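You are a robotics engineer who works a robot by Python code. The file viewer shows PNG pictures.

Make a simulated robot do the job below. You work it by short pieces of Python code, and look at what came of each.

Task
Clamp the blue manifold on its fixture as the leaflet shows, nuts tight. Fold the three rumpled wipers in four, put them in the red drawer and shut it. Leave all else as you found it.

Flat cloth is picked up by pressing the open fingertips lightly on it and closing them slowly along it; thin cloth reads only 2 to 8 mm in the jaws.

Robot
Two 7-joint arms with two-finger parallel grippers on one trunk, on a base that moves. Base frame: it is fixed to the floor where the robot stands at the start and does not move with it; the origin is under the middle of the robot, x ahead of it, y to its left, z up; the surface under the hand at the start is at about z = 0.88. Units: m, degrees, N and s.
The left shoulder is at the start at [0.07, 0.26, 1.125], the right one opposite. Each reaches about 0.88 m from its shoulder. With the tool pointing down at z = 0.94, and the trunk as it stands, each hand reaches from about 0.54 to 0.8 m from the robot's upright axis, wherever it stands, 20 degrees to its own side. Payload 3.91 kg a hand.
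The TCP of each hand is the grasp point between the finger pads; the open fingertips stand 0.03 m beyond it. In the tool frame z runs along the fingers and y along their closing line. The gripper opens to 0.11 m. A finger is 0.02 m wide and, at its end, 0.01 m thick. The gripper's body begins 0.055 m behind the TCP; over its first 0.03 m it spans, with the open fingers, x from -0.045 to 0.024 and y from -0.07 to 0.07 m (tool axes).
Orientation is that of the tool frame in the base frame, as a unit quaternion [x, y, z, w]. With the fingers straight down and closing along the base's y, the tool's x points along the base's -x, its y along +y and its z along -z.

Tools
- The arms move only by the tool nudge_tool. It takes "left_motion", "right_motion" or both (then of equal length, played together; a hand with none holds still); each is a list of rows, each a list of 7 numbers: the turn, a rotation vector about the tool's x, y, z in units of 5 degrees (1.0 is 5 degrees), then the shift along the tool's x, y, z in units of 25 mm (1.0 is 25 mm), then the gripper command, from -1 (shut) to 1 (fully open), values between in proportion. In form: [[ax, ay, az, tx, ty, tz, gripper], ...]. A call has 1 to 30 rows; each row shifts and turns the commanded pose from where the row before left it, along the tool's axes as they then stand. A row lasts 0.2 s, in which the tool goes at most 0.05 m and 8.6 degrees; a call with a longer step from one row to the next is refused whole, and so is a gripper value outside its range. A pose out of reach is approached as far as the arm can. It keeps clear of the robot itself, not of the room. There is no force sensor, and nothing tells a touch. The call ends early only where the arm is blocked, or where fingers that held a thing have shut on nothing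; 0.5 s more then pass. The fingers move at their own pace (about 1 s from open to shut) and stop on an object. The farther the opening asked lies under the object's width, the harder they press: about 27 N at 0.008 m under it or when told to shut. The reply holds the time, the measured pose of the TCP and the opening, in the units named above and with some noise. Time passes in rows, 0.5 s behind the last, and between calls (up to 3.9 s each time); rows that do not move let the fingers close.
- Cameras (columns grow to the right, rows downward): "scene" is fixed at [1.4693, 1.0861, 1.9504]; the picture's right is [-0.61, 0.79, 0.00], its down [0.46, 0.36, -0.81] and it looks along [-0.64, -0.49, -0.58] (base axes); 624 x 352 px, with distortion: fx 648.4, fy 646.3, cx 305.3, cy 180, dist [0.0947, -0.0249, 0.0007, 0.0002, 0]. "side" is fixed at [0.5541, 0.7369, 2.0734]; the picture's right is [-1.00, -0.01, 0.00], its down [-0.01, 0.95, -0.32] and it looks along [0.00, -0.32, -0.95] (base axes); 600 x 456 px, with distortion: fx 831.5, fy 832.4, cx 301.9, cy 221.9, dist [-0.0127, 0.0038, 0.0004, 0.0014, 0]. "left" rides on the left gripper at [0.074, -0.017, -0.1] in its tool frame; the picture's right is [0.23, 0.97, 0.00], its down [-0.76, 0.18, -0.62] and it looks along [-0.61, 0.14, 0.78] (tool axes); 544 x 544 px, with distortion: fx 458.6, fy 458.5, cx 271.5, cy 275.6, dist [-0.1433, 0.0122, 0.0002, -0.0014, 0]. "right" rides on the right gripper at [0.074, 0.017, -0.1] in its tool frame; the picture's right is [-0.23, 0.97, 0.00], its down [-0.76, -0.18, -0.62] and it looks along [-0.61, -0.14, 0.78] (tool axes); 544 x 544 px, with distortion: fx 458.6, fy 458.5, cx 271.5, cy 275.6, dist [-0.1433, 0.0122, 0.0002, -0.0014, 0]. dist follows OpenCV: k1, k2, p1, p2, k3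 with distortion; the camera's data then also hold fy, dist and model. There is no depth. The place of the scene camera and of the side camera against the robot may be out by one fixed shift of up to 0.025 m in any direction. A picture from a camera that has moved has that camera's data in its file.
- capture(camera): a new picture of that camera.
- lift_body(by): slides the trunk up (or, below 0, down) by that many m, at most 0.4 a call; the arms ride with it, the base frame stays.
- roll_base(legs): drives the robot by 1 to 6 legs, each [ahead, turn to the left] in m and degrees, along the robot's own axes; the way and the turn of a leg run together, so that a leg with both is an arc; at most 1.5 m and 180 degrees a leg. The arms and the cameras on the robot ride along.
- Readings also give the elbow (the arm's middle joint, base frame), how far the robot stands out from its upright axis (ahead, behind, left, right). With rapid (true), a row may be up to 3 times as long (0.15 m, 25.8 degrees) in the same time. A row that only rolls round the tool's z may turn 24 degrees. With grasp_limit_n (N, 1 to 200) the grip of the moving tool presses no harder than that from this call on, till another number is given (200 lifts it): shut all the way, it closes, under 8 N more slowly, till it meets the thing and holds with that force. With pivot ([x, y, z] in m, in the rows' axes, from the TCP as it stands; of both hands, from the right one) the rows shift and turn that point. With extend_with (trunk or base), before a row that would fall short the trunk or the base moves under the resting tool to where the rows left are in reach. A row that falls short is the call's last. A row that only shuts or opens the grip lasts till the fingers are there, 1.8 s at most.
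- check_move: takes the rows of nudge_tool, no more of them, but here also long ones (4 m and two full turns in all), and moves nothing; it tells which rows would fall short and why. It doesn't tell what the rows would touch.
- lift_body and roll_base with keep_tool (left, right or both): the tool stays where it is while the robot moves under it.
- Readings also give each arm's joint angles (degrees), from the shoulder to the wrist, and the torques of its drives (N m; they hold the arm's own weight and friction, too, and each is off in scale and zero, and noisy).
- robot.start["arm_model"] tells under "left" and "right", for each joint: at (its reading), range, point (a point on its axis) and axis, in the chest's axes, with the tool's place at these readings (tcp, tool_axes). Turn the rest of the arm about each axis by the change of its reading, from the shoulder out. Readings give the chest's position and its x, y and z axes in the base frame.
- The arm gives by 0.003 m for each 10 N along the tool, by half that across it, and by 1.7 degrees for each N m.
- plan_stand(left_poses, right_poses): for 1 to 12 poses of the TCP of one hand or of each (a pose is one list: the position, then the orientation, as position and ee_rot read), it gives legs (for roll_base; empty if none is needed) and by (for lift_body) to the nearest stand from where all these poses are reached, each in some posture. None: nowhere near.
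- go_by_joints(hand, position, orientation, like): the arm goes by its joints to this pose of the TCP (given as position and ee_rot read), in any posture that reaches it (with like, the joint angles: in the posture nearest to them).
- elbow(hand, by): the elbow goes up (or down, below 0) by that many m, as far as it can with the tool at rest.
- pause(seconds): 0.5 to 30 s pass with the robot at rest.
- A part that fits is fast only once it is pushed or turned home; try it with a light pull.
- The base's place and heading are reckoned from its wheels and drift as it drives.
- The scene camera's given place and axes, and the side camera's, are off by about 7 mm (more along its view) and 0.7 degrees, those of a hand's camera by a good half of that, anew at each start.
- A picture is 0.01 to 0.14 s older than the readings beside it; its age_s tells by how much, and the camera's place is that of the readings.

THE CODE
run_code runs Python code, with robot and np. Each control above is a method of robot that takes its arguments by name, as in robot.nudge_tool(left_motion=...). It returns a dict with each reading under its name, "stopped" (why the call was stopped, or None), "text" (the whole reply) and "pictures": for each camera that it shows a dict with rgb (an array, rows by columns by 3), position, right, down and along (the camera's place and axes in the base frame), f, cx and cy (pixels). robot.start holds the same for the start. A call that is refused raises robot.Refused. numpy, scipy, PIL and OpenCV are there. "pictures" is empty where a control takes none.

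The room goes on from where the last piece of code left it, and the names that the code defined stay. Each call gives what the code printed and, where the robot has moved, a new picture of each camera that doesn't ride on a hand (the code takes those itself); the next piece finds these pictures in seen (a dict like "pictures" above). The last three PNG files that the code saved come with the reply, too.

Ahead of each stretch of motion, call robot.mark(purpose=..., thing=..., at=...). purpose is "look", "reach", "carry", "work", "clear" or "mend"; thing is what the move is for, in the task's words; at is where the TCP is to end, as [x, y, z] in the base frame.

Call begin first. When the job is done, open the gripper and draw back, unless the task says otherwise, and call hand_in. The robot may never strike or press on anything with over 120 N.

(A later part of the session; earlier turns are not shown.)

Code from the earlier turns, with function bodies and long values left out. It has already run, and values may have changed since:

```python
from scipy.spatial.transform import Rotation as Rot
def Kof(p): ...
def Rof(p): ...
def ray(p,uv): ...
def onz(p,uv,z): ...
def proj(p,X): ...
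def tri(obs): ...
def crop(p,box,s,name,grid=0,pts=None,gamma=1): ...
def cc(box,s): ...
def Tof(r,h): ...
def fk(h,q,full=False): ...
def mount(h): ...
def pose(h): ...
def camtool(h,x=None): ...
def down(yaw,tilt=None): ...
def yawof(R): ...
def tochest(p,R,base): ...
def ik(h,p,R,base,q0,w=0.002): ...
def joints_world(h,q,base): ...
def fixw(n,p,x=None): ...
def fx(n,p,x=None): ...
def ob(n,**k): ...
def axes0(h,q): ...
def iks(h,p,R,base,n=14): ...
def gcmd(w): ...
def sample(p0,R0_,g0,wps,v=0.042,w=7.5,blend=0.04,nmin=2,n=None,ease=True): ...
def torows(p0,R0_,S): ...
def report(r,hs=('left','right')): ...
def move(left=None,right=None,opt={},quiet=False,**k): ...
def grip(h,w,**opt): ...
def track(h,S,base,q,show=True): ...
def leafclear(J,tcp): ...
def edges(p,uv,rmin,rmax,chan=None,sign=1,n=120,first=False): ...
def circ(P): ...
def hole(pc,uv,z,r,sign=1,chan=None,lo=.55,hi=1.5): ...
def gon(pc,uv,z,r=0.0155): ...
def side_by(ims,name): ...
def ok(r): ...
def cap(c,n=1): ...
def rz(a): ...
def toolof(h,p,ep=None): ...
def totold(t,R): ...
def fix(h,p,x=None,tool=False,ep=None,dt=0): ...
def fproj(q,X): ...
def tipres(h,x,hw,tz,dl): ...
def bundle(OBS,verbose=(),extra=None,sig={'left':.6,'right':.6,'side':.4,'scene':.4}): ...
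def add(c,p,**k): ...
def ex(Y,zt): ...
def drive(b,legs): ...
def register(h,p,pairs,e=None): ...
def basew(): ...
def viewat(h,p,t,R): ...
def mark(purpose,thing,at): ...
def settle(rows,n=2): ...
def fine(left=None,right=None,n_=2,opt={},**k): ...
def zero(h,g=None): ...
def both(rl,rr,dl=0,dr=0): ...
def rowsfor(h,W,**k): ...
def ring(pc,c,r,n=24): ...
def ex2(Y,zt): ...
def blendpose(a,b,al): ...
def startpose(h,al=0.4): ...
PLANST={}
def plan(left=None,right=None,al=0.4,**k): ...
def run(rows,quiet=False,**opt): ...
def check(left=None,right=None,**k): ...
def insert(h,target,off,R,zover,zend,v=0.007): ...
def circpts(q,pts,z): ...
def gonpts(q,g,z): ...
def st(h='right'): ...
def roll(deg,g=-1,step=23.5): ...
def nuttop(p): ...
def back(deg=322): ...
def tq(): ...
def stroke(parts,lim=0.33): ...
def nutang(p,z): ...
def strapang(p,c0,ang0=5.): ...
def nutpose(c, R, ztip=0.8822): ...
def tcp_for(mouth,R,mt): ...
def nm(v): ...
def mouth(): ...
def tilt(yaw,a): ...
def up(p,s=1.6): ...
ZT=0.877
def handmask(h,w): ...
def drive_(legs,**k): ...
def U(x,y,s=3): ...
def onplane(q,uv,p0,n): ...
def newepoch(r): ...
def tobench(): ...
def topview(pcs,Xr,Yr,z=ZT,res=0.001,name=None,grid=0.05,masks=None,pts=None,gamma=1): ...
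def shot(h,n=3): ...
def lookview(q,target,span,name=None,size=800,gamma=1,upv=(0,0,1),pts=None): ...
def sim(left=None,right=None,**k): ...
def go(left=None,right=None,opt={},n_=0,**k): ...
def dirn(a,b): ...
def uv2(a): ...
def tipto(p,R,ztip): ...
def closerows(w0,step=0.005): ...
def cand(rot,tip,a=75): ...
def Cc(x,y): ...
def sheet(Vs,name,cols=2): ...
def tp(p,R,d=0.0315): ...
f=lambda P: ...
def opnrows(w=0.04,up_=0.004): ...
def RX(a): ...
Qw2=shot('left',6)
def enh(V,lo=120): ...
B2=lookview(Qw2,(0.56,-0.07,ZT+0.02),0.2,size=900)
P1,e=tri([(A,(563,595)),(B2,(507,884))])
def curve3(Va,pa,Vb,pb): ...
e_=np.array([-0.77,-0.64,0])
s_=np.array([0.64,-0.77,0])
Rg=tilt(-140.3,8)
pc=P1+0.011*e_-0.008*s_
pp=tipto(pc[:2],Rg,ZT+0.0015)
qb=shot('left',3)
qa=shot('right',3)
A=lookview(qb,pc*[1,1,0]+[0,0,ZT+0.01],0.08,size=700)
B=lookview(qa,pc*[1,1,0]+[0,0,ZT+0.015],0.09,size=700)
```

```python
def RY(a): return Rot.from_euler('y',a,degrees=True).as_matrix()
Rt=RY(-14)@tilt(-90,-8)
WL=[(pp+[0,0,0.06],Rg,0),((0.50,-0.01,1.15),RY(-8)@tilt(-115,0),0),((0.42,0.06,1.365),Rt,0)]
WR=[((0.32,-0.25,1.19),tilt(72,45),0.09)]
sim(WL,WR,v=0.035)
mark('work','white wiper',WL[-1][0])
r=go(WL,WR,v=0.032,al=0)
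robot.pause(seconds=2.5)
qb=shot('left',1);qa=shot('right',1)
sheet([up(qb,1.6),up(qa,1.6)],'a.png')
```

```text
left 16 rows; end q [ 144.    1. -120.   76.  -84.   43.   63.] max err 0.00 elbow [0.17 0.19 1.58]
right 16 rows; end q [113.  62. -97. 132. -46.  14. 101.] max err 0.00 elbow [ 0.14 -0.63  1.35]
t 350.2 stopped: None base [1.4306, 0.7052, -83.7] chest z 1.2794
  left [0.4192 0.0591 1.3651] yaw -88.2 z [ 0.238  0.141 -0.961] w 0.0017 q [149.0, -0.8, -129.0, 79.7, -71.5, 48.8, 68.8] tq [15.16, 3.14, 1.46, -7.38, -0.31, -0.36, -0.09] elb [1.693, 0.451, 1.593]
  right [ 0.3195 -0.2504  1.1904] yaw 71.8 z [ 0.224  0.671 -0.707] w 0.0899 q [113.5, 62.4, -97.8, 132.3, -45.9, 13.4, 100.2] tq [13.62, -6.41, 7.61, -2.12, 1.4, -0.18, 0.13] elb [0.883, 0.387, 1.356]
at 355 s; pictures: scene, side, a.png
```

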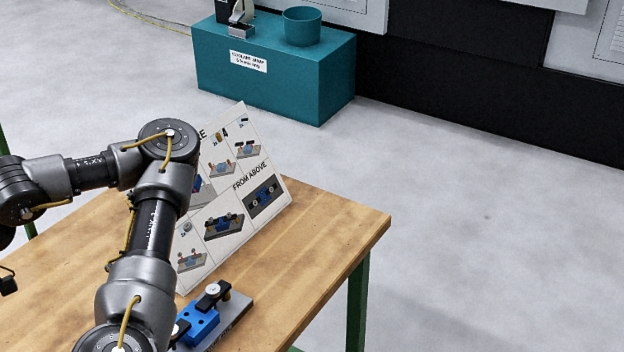

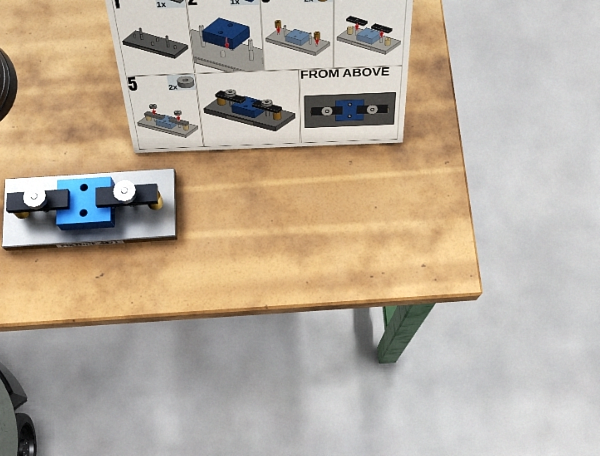

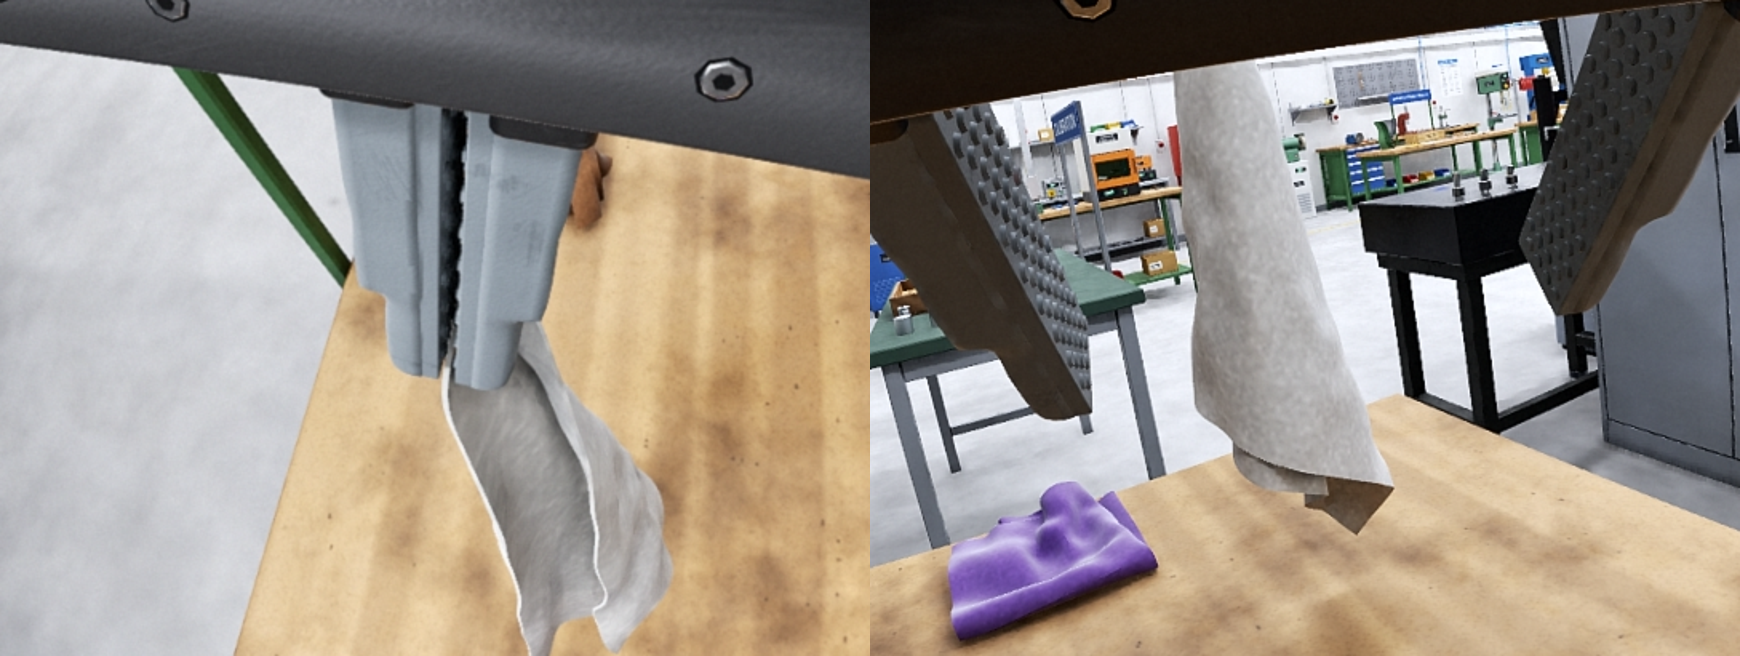

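```python
A=lookview(qb,(0.40,0.08,1.08),0.20,size=850,gamma=1.2);B=lookview(qa,(0.42,0.07,1.08),0.30,size=850,gamma=1.2)
sheet([A,B],'a.png');print(qb['position'],qa['position'])
```

```text
[0.3812 0.1177 1.4687] [ 0.2645 -0.3537  1.2052]
at 355 s; pictures: a.png
```

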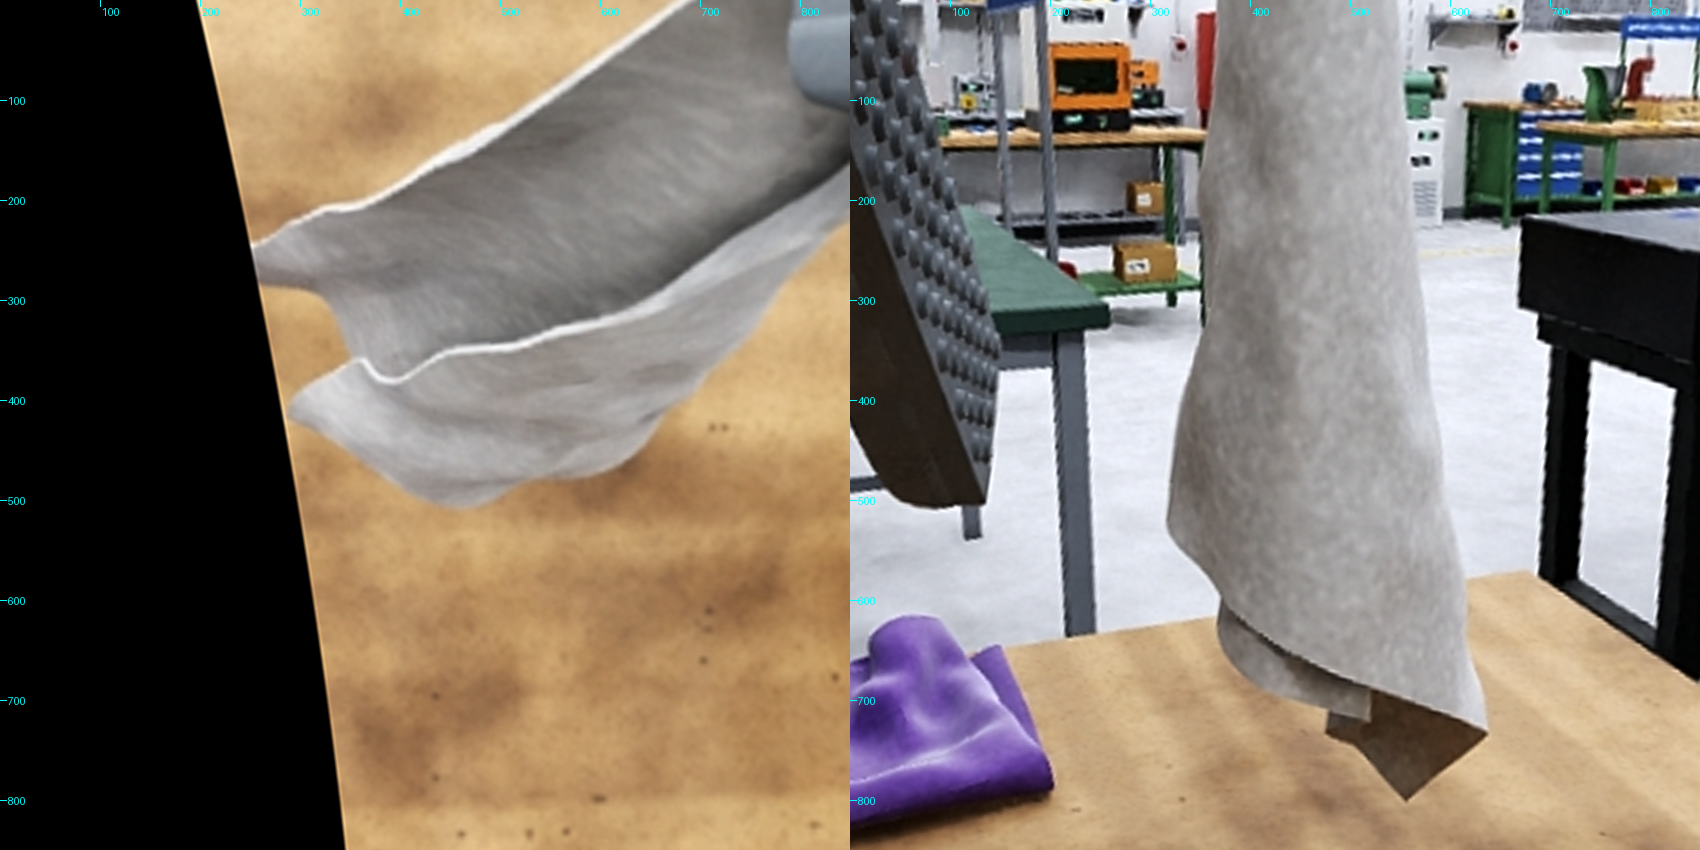

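```python
WL=[((0.405,0.07,1.36),RY(-12)@RX(-8)@down(-190),0),((0.39,0.09,1.355),RY(-8)@tilt(-292,-15),0)]
WR=[((0.33,-0.21,1.15),tilt(70,62),0.07)]
sim(WL,WR,w=8.4)
RLw=tilt(90,-50)
sim(WL+[(tp((0.22,0.09,1.19),RLw),RLw,0),(tp((0.42,0.09,0.98),RLw),RLw,0),(tp((0.22,0.09,0.89),RLw),RLw,0)])
sim(WL+[(tp((0.22,0.09,1.19),RLw),RLw,0)])
```

```text
left 26 rows; end q [ 156.   12. -147.   93.  -23.   62. -109.] max err 0.00 elbow [0.12 0.27 1.61]
right 26 rows; end q [ 96.  64. -99. 134. -23.  -1.  89.] max err 0.00 elbow [ 0.14 -0.64  1.29]
left 46 rows; end q [  91.   48. -147.  125.    4.    0. -128.] max err 0.00 elbow [0.21 0.48 1.26]
left 35 rows; end q [ 149.   54. -147.  142.  -11.   21.  -87.] max err 0.00 elbow [0.08 0.5  1.47]
at 355 s; pictures: none, as the robot has not moved
```

```python
mark('work','white wiper',WL[-1][0])
r=go(WL,WR,w=8.4)
robot.pause(seconds=3)
qb=shot('left',1);qa=shot('right',1)
sheet([up(qb,1.6),up(qa,1.6)],'a.png')
```

```text
t 360.8 stopped: None base [1.4306, 0.7052, -83.7] chest z 1.279
  left [0.3897 0.0896 1.3549] yaw 66.4 z [ 0.041 -0.242 -0.969] w 0.0017 q [148.2, 17.5, -127.5, 89.9, -53.9, 57.2, -124.0] tq [15.89, -1.6, 3.25, -7.25, 0.39, 0.03, -0.21] elb [1.811, 0.465, 1.582]
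  right [ 0.3299 -0.2102  1.1504] yaw 69.6 z [ 0.297  0.832 -0.468] w 0.0719 q [95.2, 64.1, -98.4, 133.4, -23.6, 0.3, 89.1] tq [13.53, -2.63, 7.59, 0.26, 2.0, 0.0, 0.04] elb [0.877, 0.381, 1.292]
at 365 s; pictures: scene, side, a.png
```

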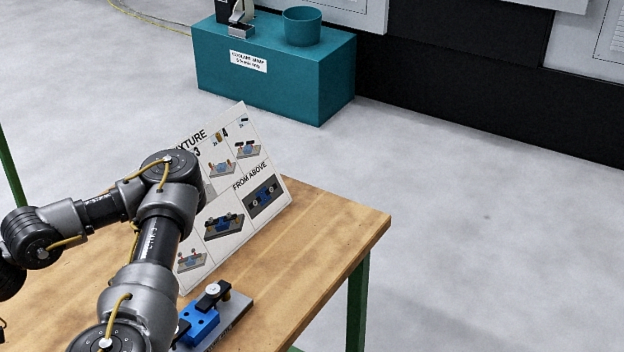

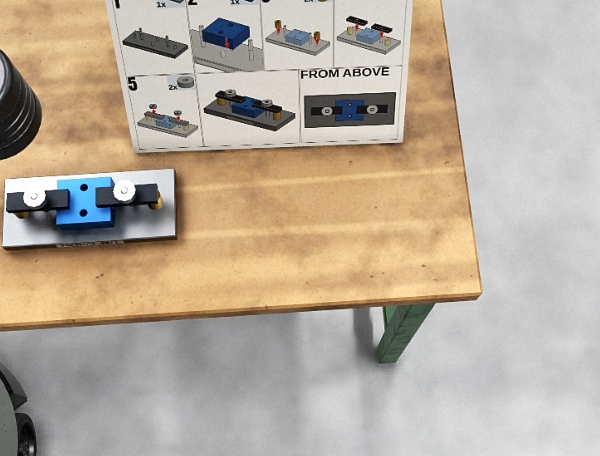

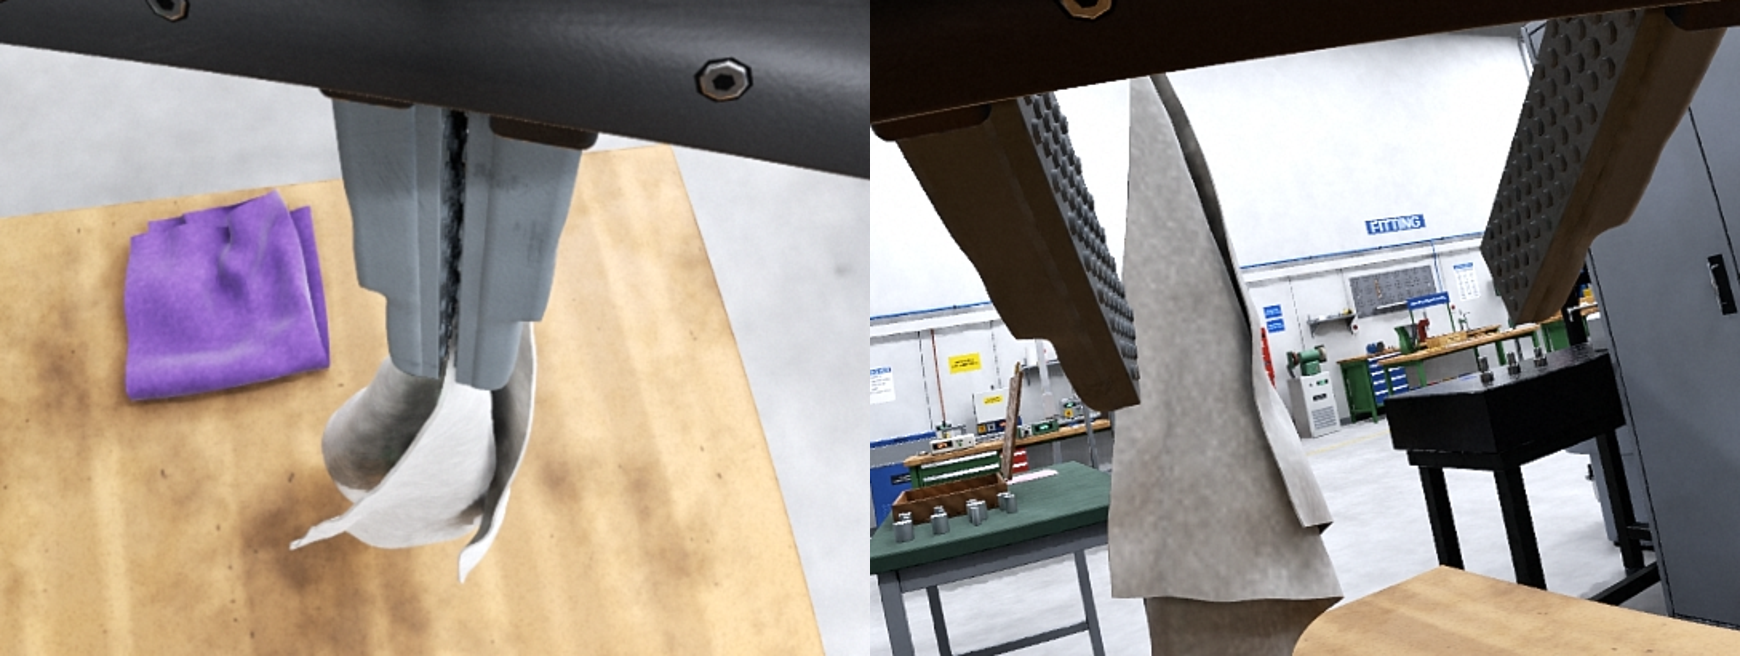

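```python
A=lookview(qb,(0.40,0.06,1.08),0.20,size=850,gamma=1.2);B=lookview(qa,(0.40,0.05,1.09),0.22,size=850,gamma=1.0)
sheet([A,B],'a.png')
Ch,e=tri([(qb,U(461,581,1.6)),(qa,U(1302-870,527,1.6))]);print(Ch,e)
Cs,e=tri([(qb,U(291,548,1.6)),(qa,U(1112-870,596,1.6))]);print(Cs,e)
t,R=pose('left');tip=t+R[:,2]*0.027;print(tip,np.linalg.norm(Ch-tip),np.linalg.norm(Cs-tip))
```

```text
[0.4132 0.0213 1.0481] [0.0003, 0.0003]
[0.3247 0.0516 1.0353] [0.0002, 0.0002]
[0.391  0.0832 1.3288] 0.28824121838364786 0.3025184618176872
at 365 s; pictures: a.png
```

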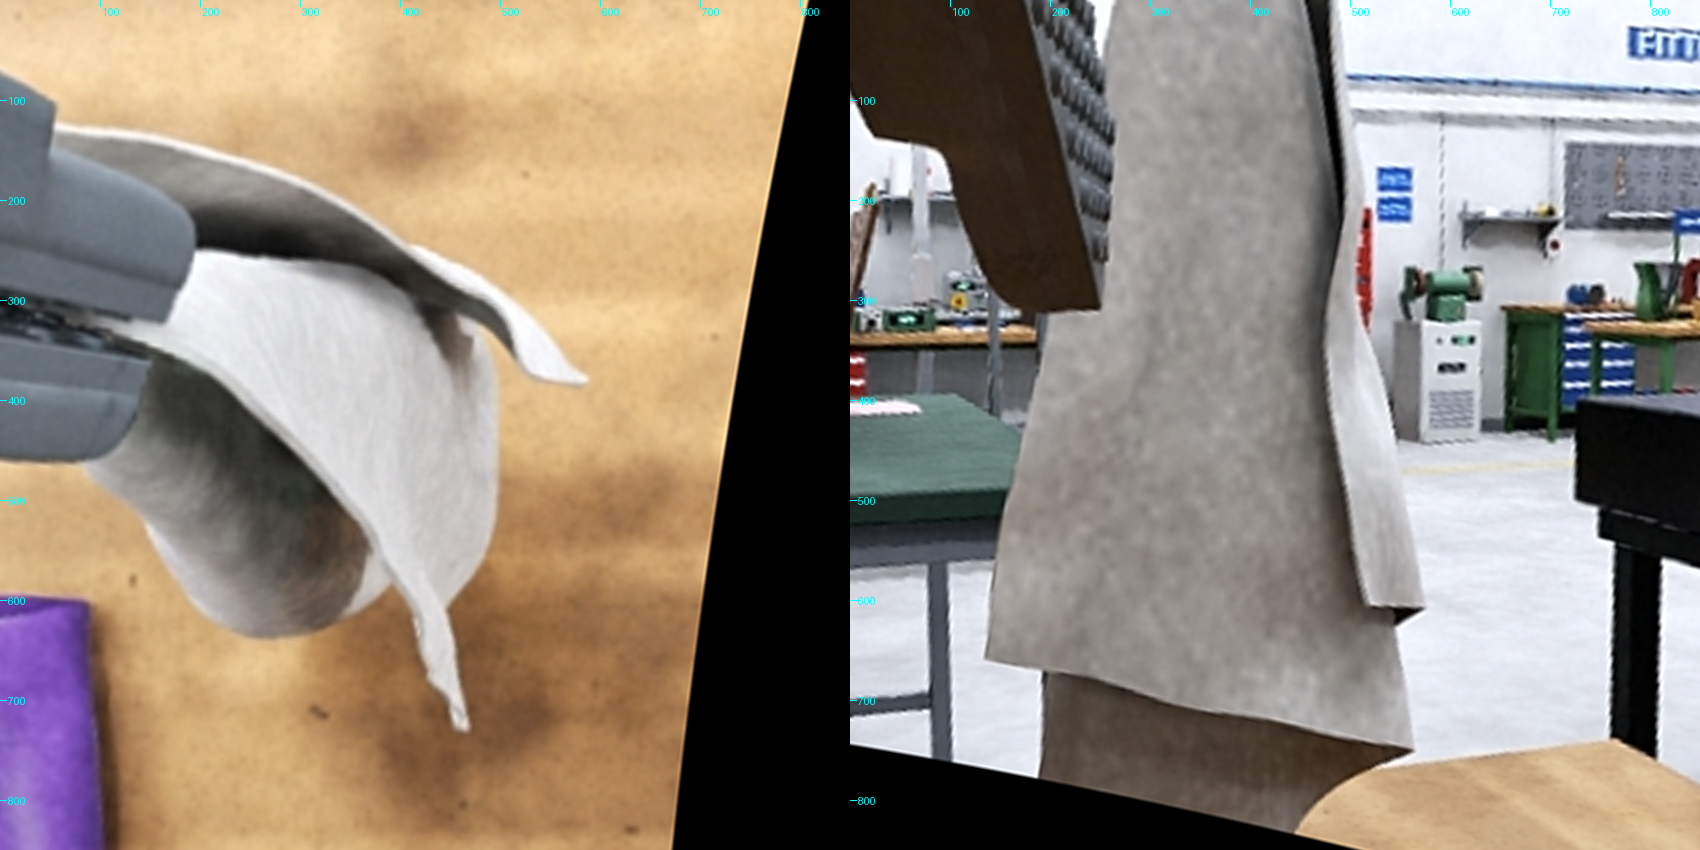

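```python
E1=curve3(B,[(508,560),(495,480),(478,380)],A,[(587,381),(530,377),(515,355),(498,330),(440,290),(400,255),(300,190)])
E2=curve3(B,[(545,607),(573,608)],A,[(587,381),(550,345),(515,305),(480,280),(420,245)])
Rg=tilt(68,78)
g=Ch-Rg[:,0]*0.011+Rg[:,2]*(0.016-0.0315)
sim(None,[(g-Rg[:,2]*0.075,Rg,0.04),(g,Rg,0.04)])
mark('reach','white wiper',g)
r=go(None,[(g-Rg[:,2]*0.075,Rg,0.04)],v=0.035)
S=[]
for s in (0.9,1.0,1.0):
    robot.pause(seconds=s);S.append((lookview(shot('right',1),Ch,0.08,size=400,pts=[Ch]),lookview(shot('left',1),Ch,0.08,size=400,pts=[Ch])))
sheet([s[0] for s in S]+[s[1] for s in S],'a.png',3)
```

```text
(508, 560) [0.4128 0.0246 1.0584] 0.0
(495, 480) [0.411  0.0288 1.078 ] 0.0
(478, 380) [0.4086 0.0345 1.1026] 0.0
(545, 607) [0.426  0.0315 1.044 ] 0.0
(573, 608) [0.4417 0.0478 1.039 ] 0.0
right 8 rows; end q [ 71.  28. -97. 108.   3. -15.  71.] max err 0.00 elbow [ 0.28 -0.46  1.16]
t 367.0 stopped: None base [1.4306, 0.7052, -83.7] chest z 1.2793
  right [ 0.3809 -0.0585  1.078 ] yaw 68.4 z [ 0.364  0.907 -0.212] w 0.0418 q [72.7, 39.5, -99.1, 118.6, 3.7, -13.9, 70.7] tq [18.13, -0.98, 8.3, 3.33, 1.92, 0.23, 0.1] elb [0.998, 0.29, 1.182]
at 370 s; pictures: scene, side, a.png
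```

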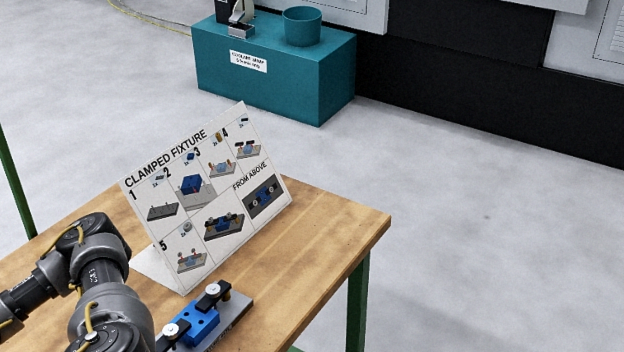

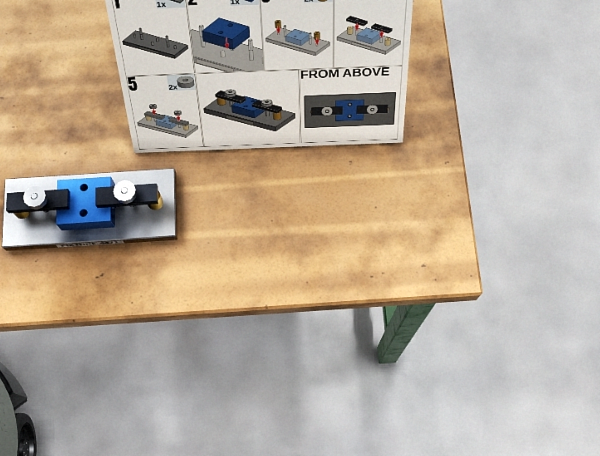

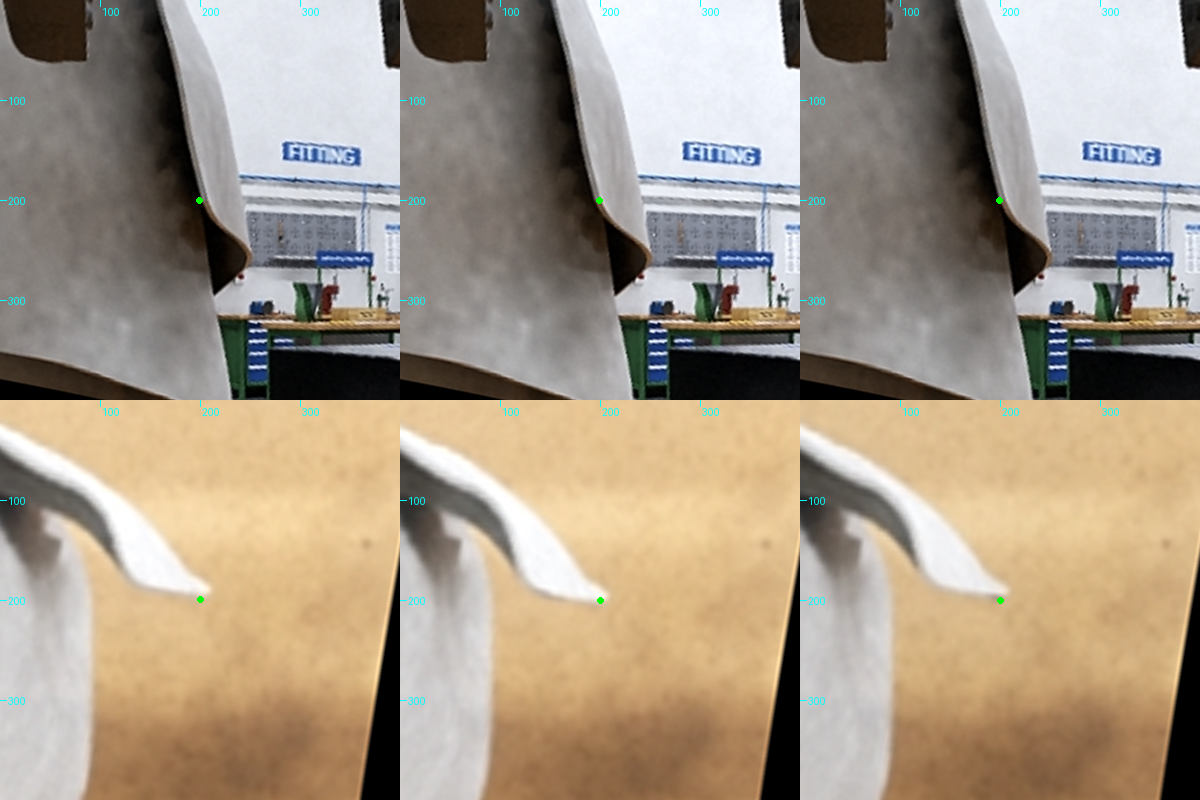

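```python
g=Ch-Rg[:,0]*0.011+Rg[:,2]*(0.016-0.0315)-Rg[:,1]*0.001
mark('reach','white wiper',g)
r=go(None,[(g-Rg[:,2]*0.03,Rg,0.03),(g,Rg,0.028)],v=0.02,blend=0.01)
qa=shot('right',1);qb=shot('left',1)
sheet([lookview(qa,Ch,0.08,size=600,pts=[Ch]),lookview(qb,Ch,0.08,size=600,pts=[Ch])],'a.png')
```

```text
t 371.8 stopped: None base [1.4306, 0.7052, -83.7] chest z 1.2786
  right [0.4092 0.009  1.0625] yaw 68.2 z [ 0.363  0.908 -0.211] w 0.0278 q [71.6, 28.1, -98.2, 108.0, 3.5, -14.8, 71.6] tq [20.09, -1.56, 8.58, 3.03, 1.96, 0.2, 0.12] elb [1.067, 0.264, 1.165]
at 372 s; pictures: scene, side, a.png
```

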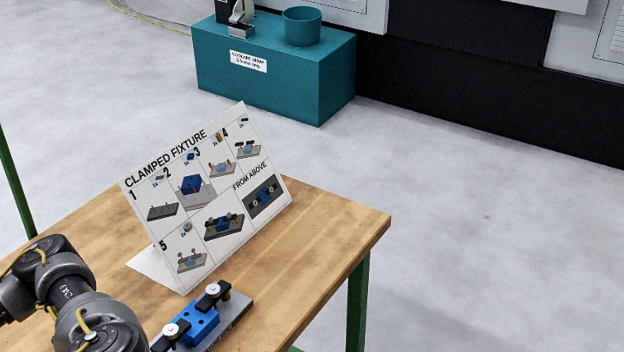

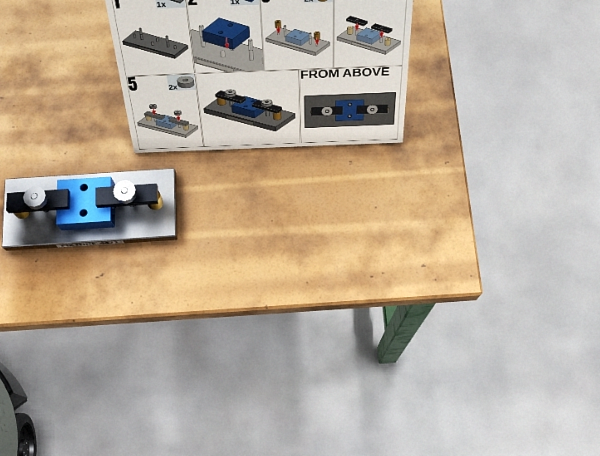

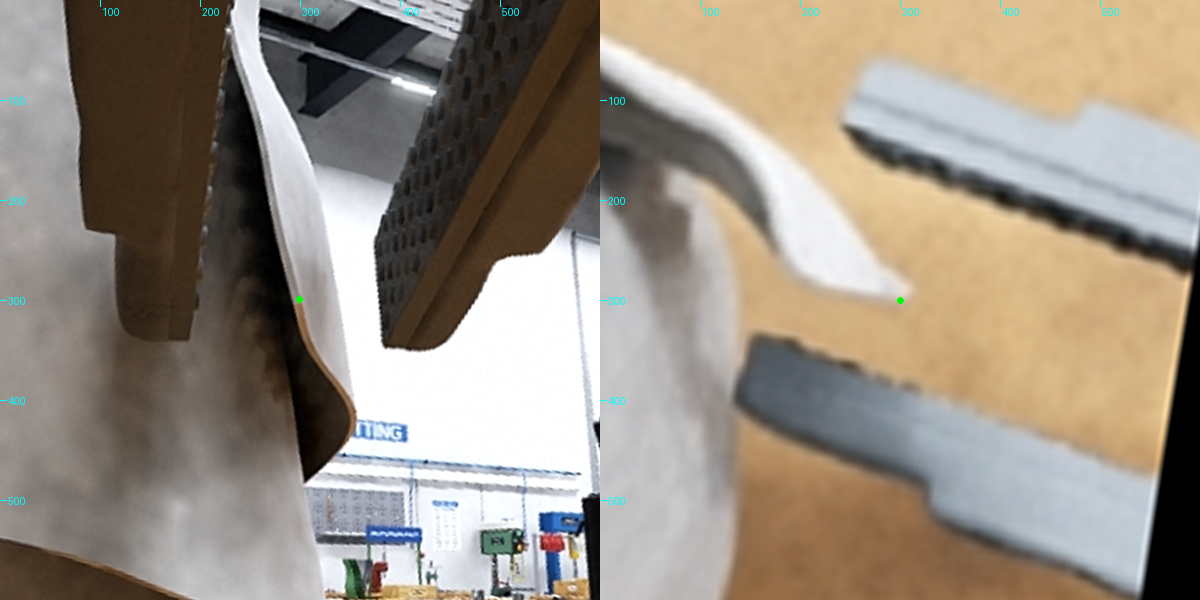

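```python
tL,RL=pose('left');tipL=tL+RL[:,2]*0.027
Z=rz(np.radians(50));tip2=tipL+[0.025,0,0];R2=Z@RL;t2=tip2-R2[:,2]*0.027
c=tip2+Z@(Cs-tipL);print(c)
Rg=tilt(68,78);g=c-Rg[:,0]*0.011+Rg[:,2]*(0.016-0.0315)
mark('mend','white wiper',g-Rg[:,2]*0.075)
tr,_=pose('right')
rowsR,_=plan(None,[(tr-Rg[:,2]*0.05,Rg,0.034),(g-Rg[:,2]*0.075,Rg,0.04)],v=0.025,blend=0.02);k1=dict(PLANST)
rowsL,_=plan([(t2,R2,0)],None,w=6);k2=dict(PLANST)
L=[[0,0,0,0,0,0,-1]]*3+rowsL['left'];Rr_=rowsR['right'];Rr_=Rr_+[[0,0,0,0,0,0,Rr_[-1][6]]]*(len(L)-len(Rr_))
PLANST.update(k1);PLANST.update(k2)
r=run({'left':L,'right':Rr_})
S=[]
for s in (2.5,1.0,1.0):
    robot.pause(seconds=s);S.append((lookview(shot('right',1),c,0.12,size=500,pts=[c]),lookview(shot('left',1),c,0.12,size=500,pts=[c])))
sheet([s[0] for s in S]+[s[1] for s in S],'a.png',3)
```

```text
[0.3976 0.0121 1.0353]
t 374.9 stopped: None base [1.4306, 0.7052, -83.7] chest z 1.2788
  left [0.4104 0.0864 1.3548] yaw 116.6 z [ 0.212 -0.125 -0.969] w 0.0017 q [145.9, 15.8, -120.0, 89.4, -65.7, 44.2, -78.1] tq [16.0, -0.91, 3.28, -6.62, 0.16, -0.19, -0.17] elb [1.8, 0.453, 1.578]
  right [ 0.3654 -0.0676  1.0648] yaw 68.0 z [ 0.365  0.906 -0.212] w 0.0397 q [70.1, 41.2, -99.4, 120.8, 5.1, -14.5, 67.7] tq [17.4, -0.45, 8.09, 3.5, 1.99, 0.25, 0.07] elb [0.988, 0.3, 1.17]
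at 382 s; pictures: scene, side, a.png
```

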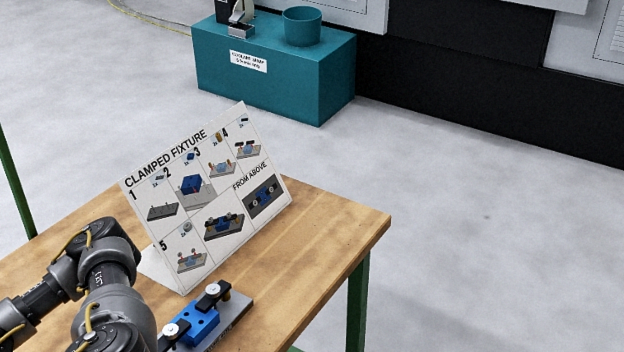

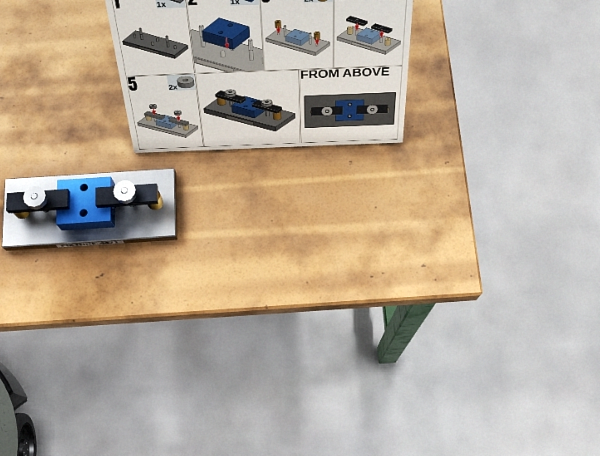

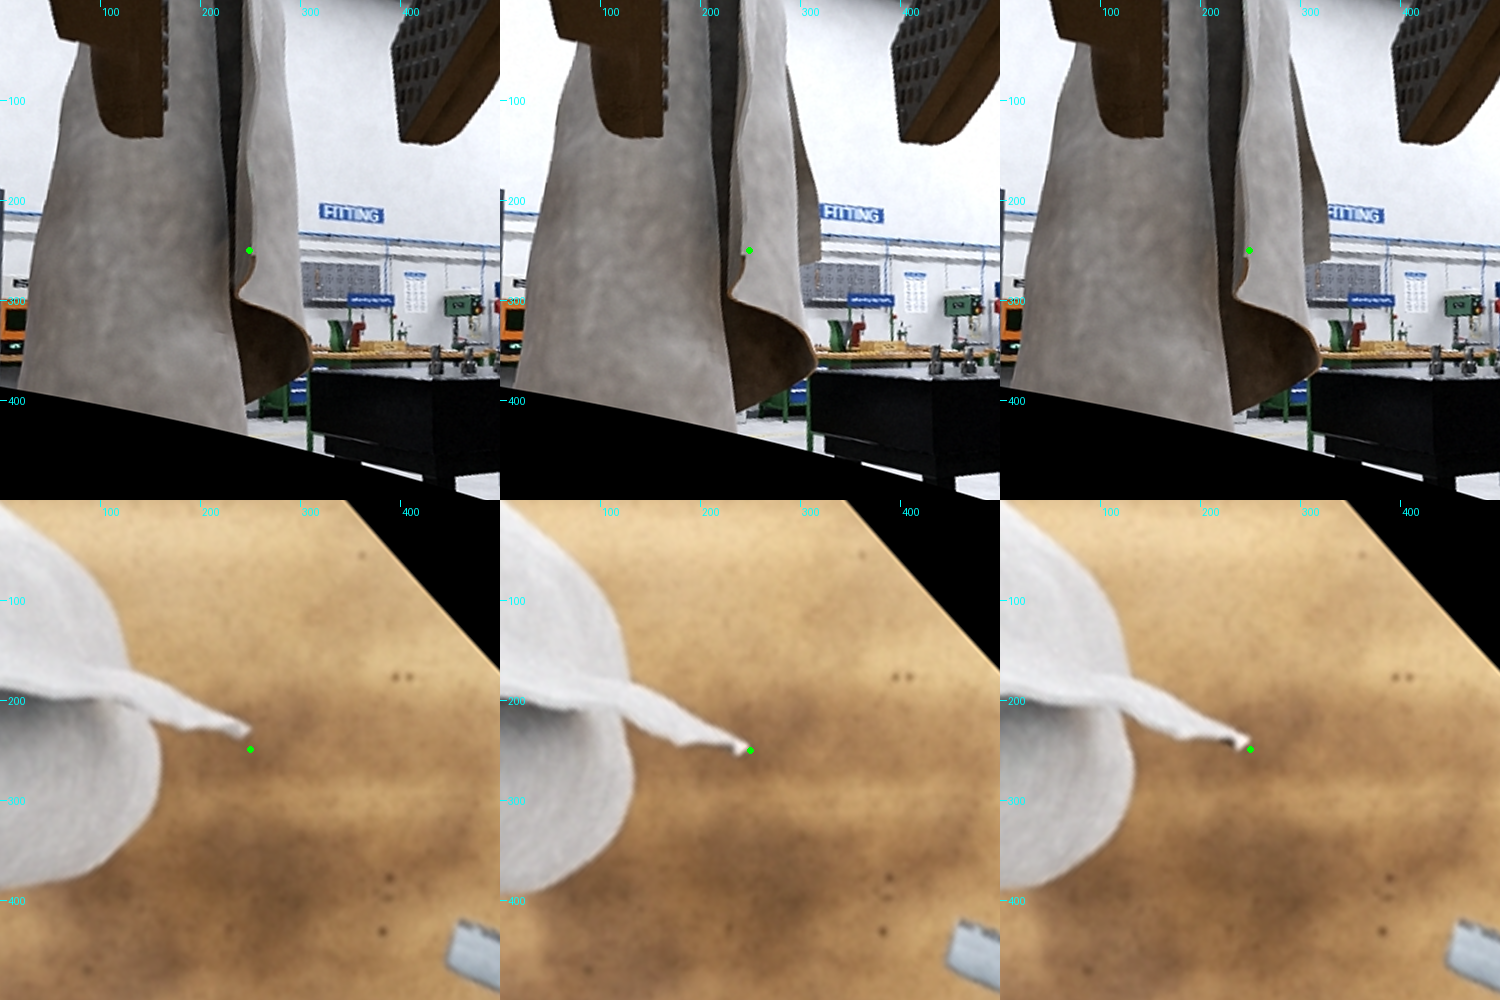

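```python
c2=c+[0.002,0.001,-0.001]
g=c2-Rg[:,0]*0.011+Rg[:,2]*(0.017-0.0315)
mark('reach','white wiper',g)
rows,_=plan(None,[(g-Rg[:,2]*0.03,Rg,0.034),(g,Rg,0.034)],v=0.02,blend=0.01)
r=run({'right':rows['right']+[[0,0,0,0,0,0.004,gcmd(0.03)],[0,0,0,0,0,0,-1]]})
qa=shot('right',1);qb=shot('left',1)
V1=lookview(qa,c2,0.08,size=600);sheet([V1,lookview(qb,c2,0.08,size=600)],'a.png')
```

```text
t 384.6 stopped: None base [1.4306, 0.7052, -83.7] chest z 1.2793
  right [0.3952 0.0024 1.0478] yaw 67.5 z [ 0.367  0.908 -0.201] w 0.002 q [68.7, 29.2, -98.7, 109.7, 6.0, -15.4, 68.2] tq [18.93, -1.87, 8.68, 3.72, 2.02, 0.26, 0.11] elb [1.059, 0.273, 1.15]
at 385 s; pictures: scene, side, a.png
```

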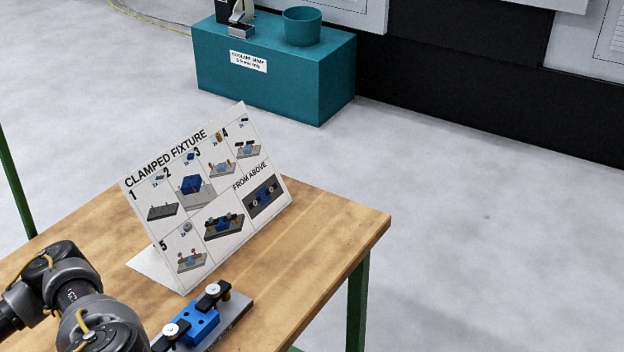

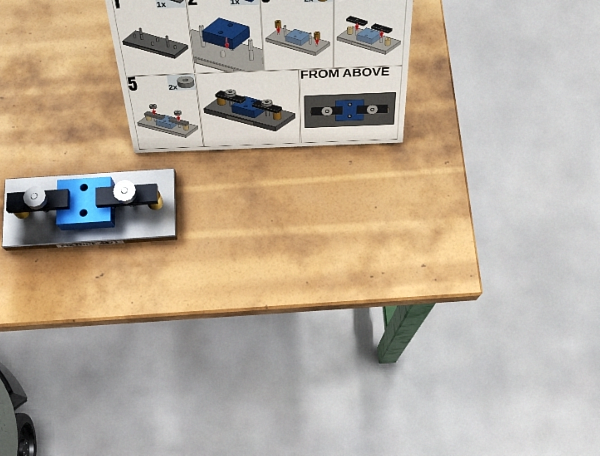

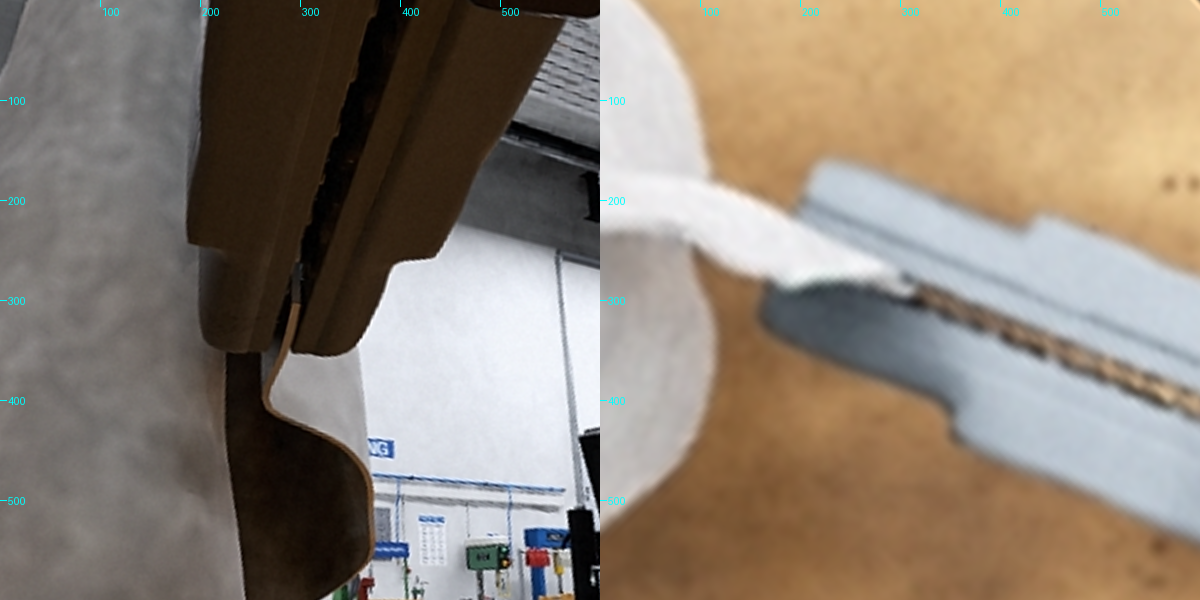

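```python
oL=np.array([0.013,0,0.027]);oR=np.array([0.011,0,0.0145])
def cpos(h,o): t,R=pose(h);return t+R@o
print(cpos('left',oL),cpos('right',oR),np.linalg.norm(cpos('left',oL)-cpos('right',oR)))
RLw=tilt(90,-52);RRf=tilt(90,8)
YL,YR=0.145,-0.153
def fw(P): return ([(np.array([x,YL,ZT+h])-RLw@oL,RLw,0) for x,h in P],[(np.array([x,YR,ZT+h])-RRf@oR,RRf,0) for x,h in P])
WL,WR=fw([(0.205,0.335)])
sim(WL,WR,w=5.5);sim(*fw([(0.205,0.335),(0.26,0.29),(0.45,0.115),(0.39,0.09),(0.25,0.03)]))
mark('work','white wiper',WR[-1][0])
r=go(WL,WR,w=5.5,v=0.028)
robot.pause(seconds=1.5)
qa=shot('right',1); qb=shot('left',1)
sheet([up(qb,1.5),up(qa,1.5)],'a.png')
```

```text
[0.4219 0.0717 1.3313] [0.3997 0.0135 1.0341] 0.3036852019006162
left 15 rows; end q [ 133.   77. -114.  141.  -37.   34.  -90.] max err 0.00 elbow [0.03 0.57 1.35]
right 15 rows; end q [137.  22. -99. 135. -55.  33. 124.] max err 0.00 elbow [ 0.2  -0.43  1.54]
left 24 rows; end q [  85.   60. -131.  117.  -11.   15. -133.] max err 0.00 elbow [0.14 0.52 1.24]
right 24 rows; end q [  98.   12. -126.  125.  -49.  -13.  106.] max err 0.00 elbow [ 0.32 -0.36  1.32]
t 388.2 stopped: None base [1.4306, 0.7052, -83.7] chest z 1.2796
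  left [0.2052 0.1747 1.2187] yaw 89.9 z [-0.    -0.789 -0.614] w 0.0017 q [131.1, 76.6, -111.7, 141.5, -37.7, 34.1, -90.4] tq [7.98, -10.08, 5.05, -3.84, 1.41, 0.08, -0.1] elb [2.068, 0.609, 1.347]
  right [ 0.2044 -0.144   1.2277] yaw 89.6 z [-0.001  0.142 -0.99 ] w 0.002 q [136.8, 22.6, -97.9, 135.6, -55.2, 32.8, 124.5] tq [12.75, -1.77, 4.88, -4.15, 0.33, -0.17, 0.01] elb [1.093, 0.347, 1.54]
at 391 s; pictures: scene, side, a.png
```

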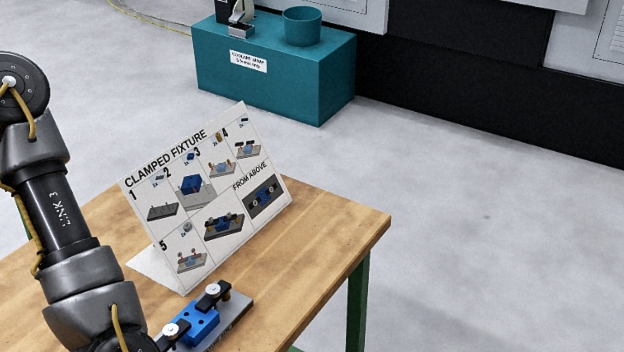

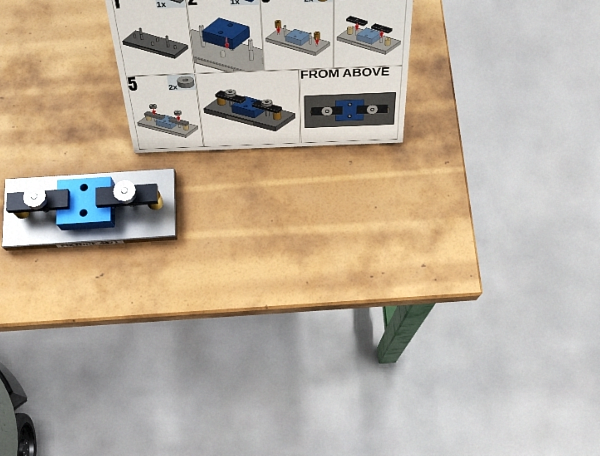

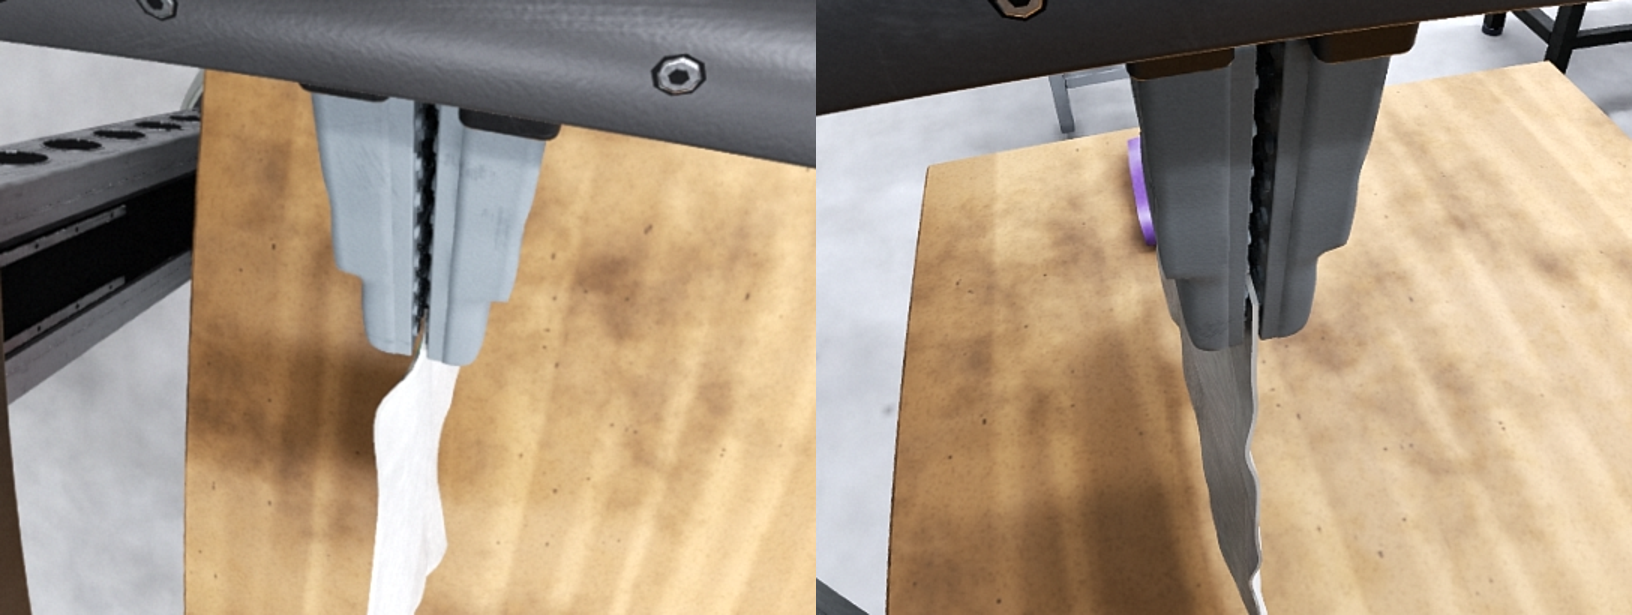

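```python
YL,YR=0.135,-0.165
RLw=tilt(90,-45)
WL,WR=fw([(0.232,0.308),(0.275,0.285),(0.46,0.115),(0.40,0.092),(0.315,0.062)])
sim(WL,WR)
mark('work','white wiper',WR[-1][0])
r=go(WL,WR,v=0.03,blend=0.02)
qa=shot('right',2); qb=shot('left',2)
sheet([up(qb,1.5),up(qa,1.5)],'a.png')
sheet([topview([qb],(0.17,0.47),(-0.05,0.25),z=ZT+0.002,res=0.0005),topview([qa],(0.17,0.47),(-0.25,0.05),z=ZT+0.002,res=0.0005)],'b.png')
```

```text
left 13 rows; end q [  92.   54. -126.  113.  -21.   15. -124.] max err 0.00 elbow [0.18 0.5  1.27]
right 13 rows; end q [ 102.   16. -123.  116.  -50.   -2.   96.] max err 0.00 elbow [ 0.31 -0.39  1.34]
t 395.2 stopped: None base [1.4306, 0.7052, -83.7] chest z 1.2815
  left [0.3148 0.1637 0.9486] yaw 90.1 z [-0.002 -0.711 -0.703] w 0.0017 q [89.9, 55.0, -122.3, 112.9, -23.2, 15.2, -124.8] tq [14.76, 0.24, 5.28, 0.21, 0.82, 0.12, -0.18] elb [2.018, 0.459, 1.265]
  right [ 0.3149 -0.1565  0.9544] yaw 90.1 z [-0.002  0.143 -0.99 ] w 0.002 q [101.5, 17.0, -122.4, 115.7, -51.0, -2.7, 94.9] tq [19.99, -1.29, 5.46, -0.05, -0.16, 0.03, 0.03] elb [1.136, 0.235, 1.339]
at 395 s; pictures: scene, side, a.png, b.png
```

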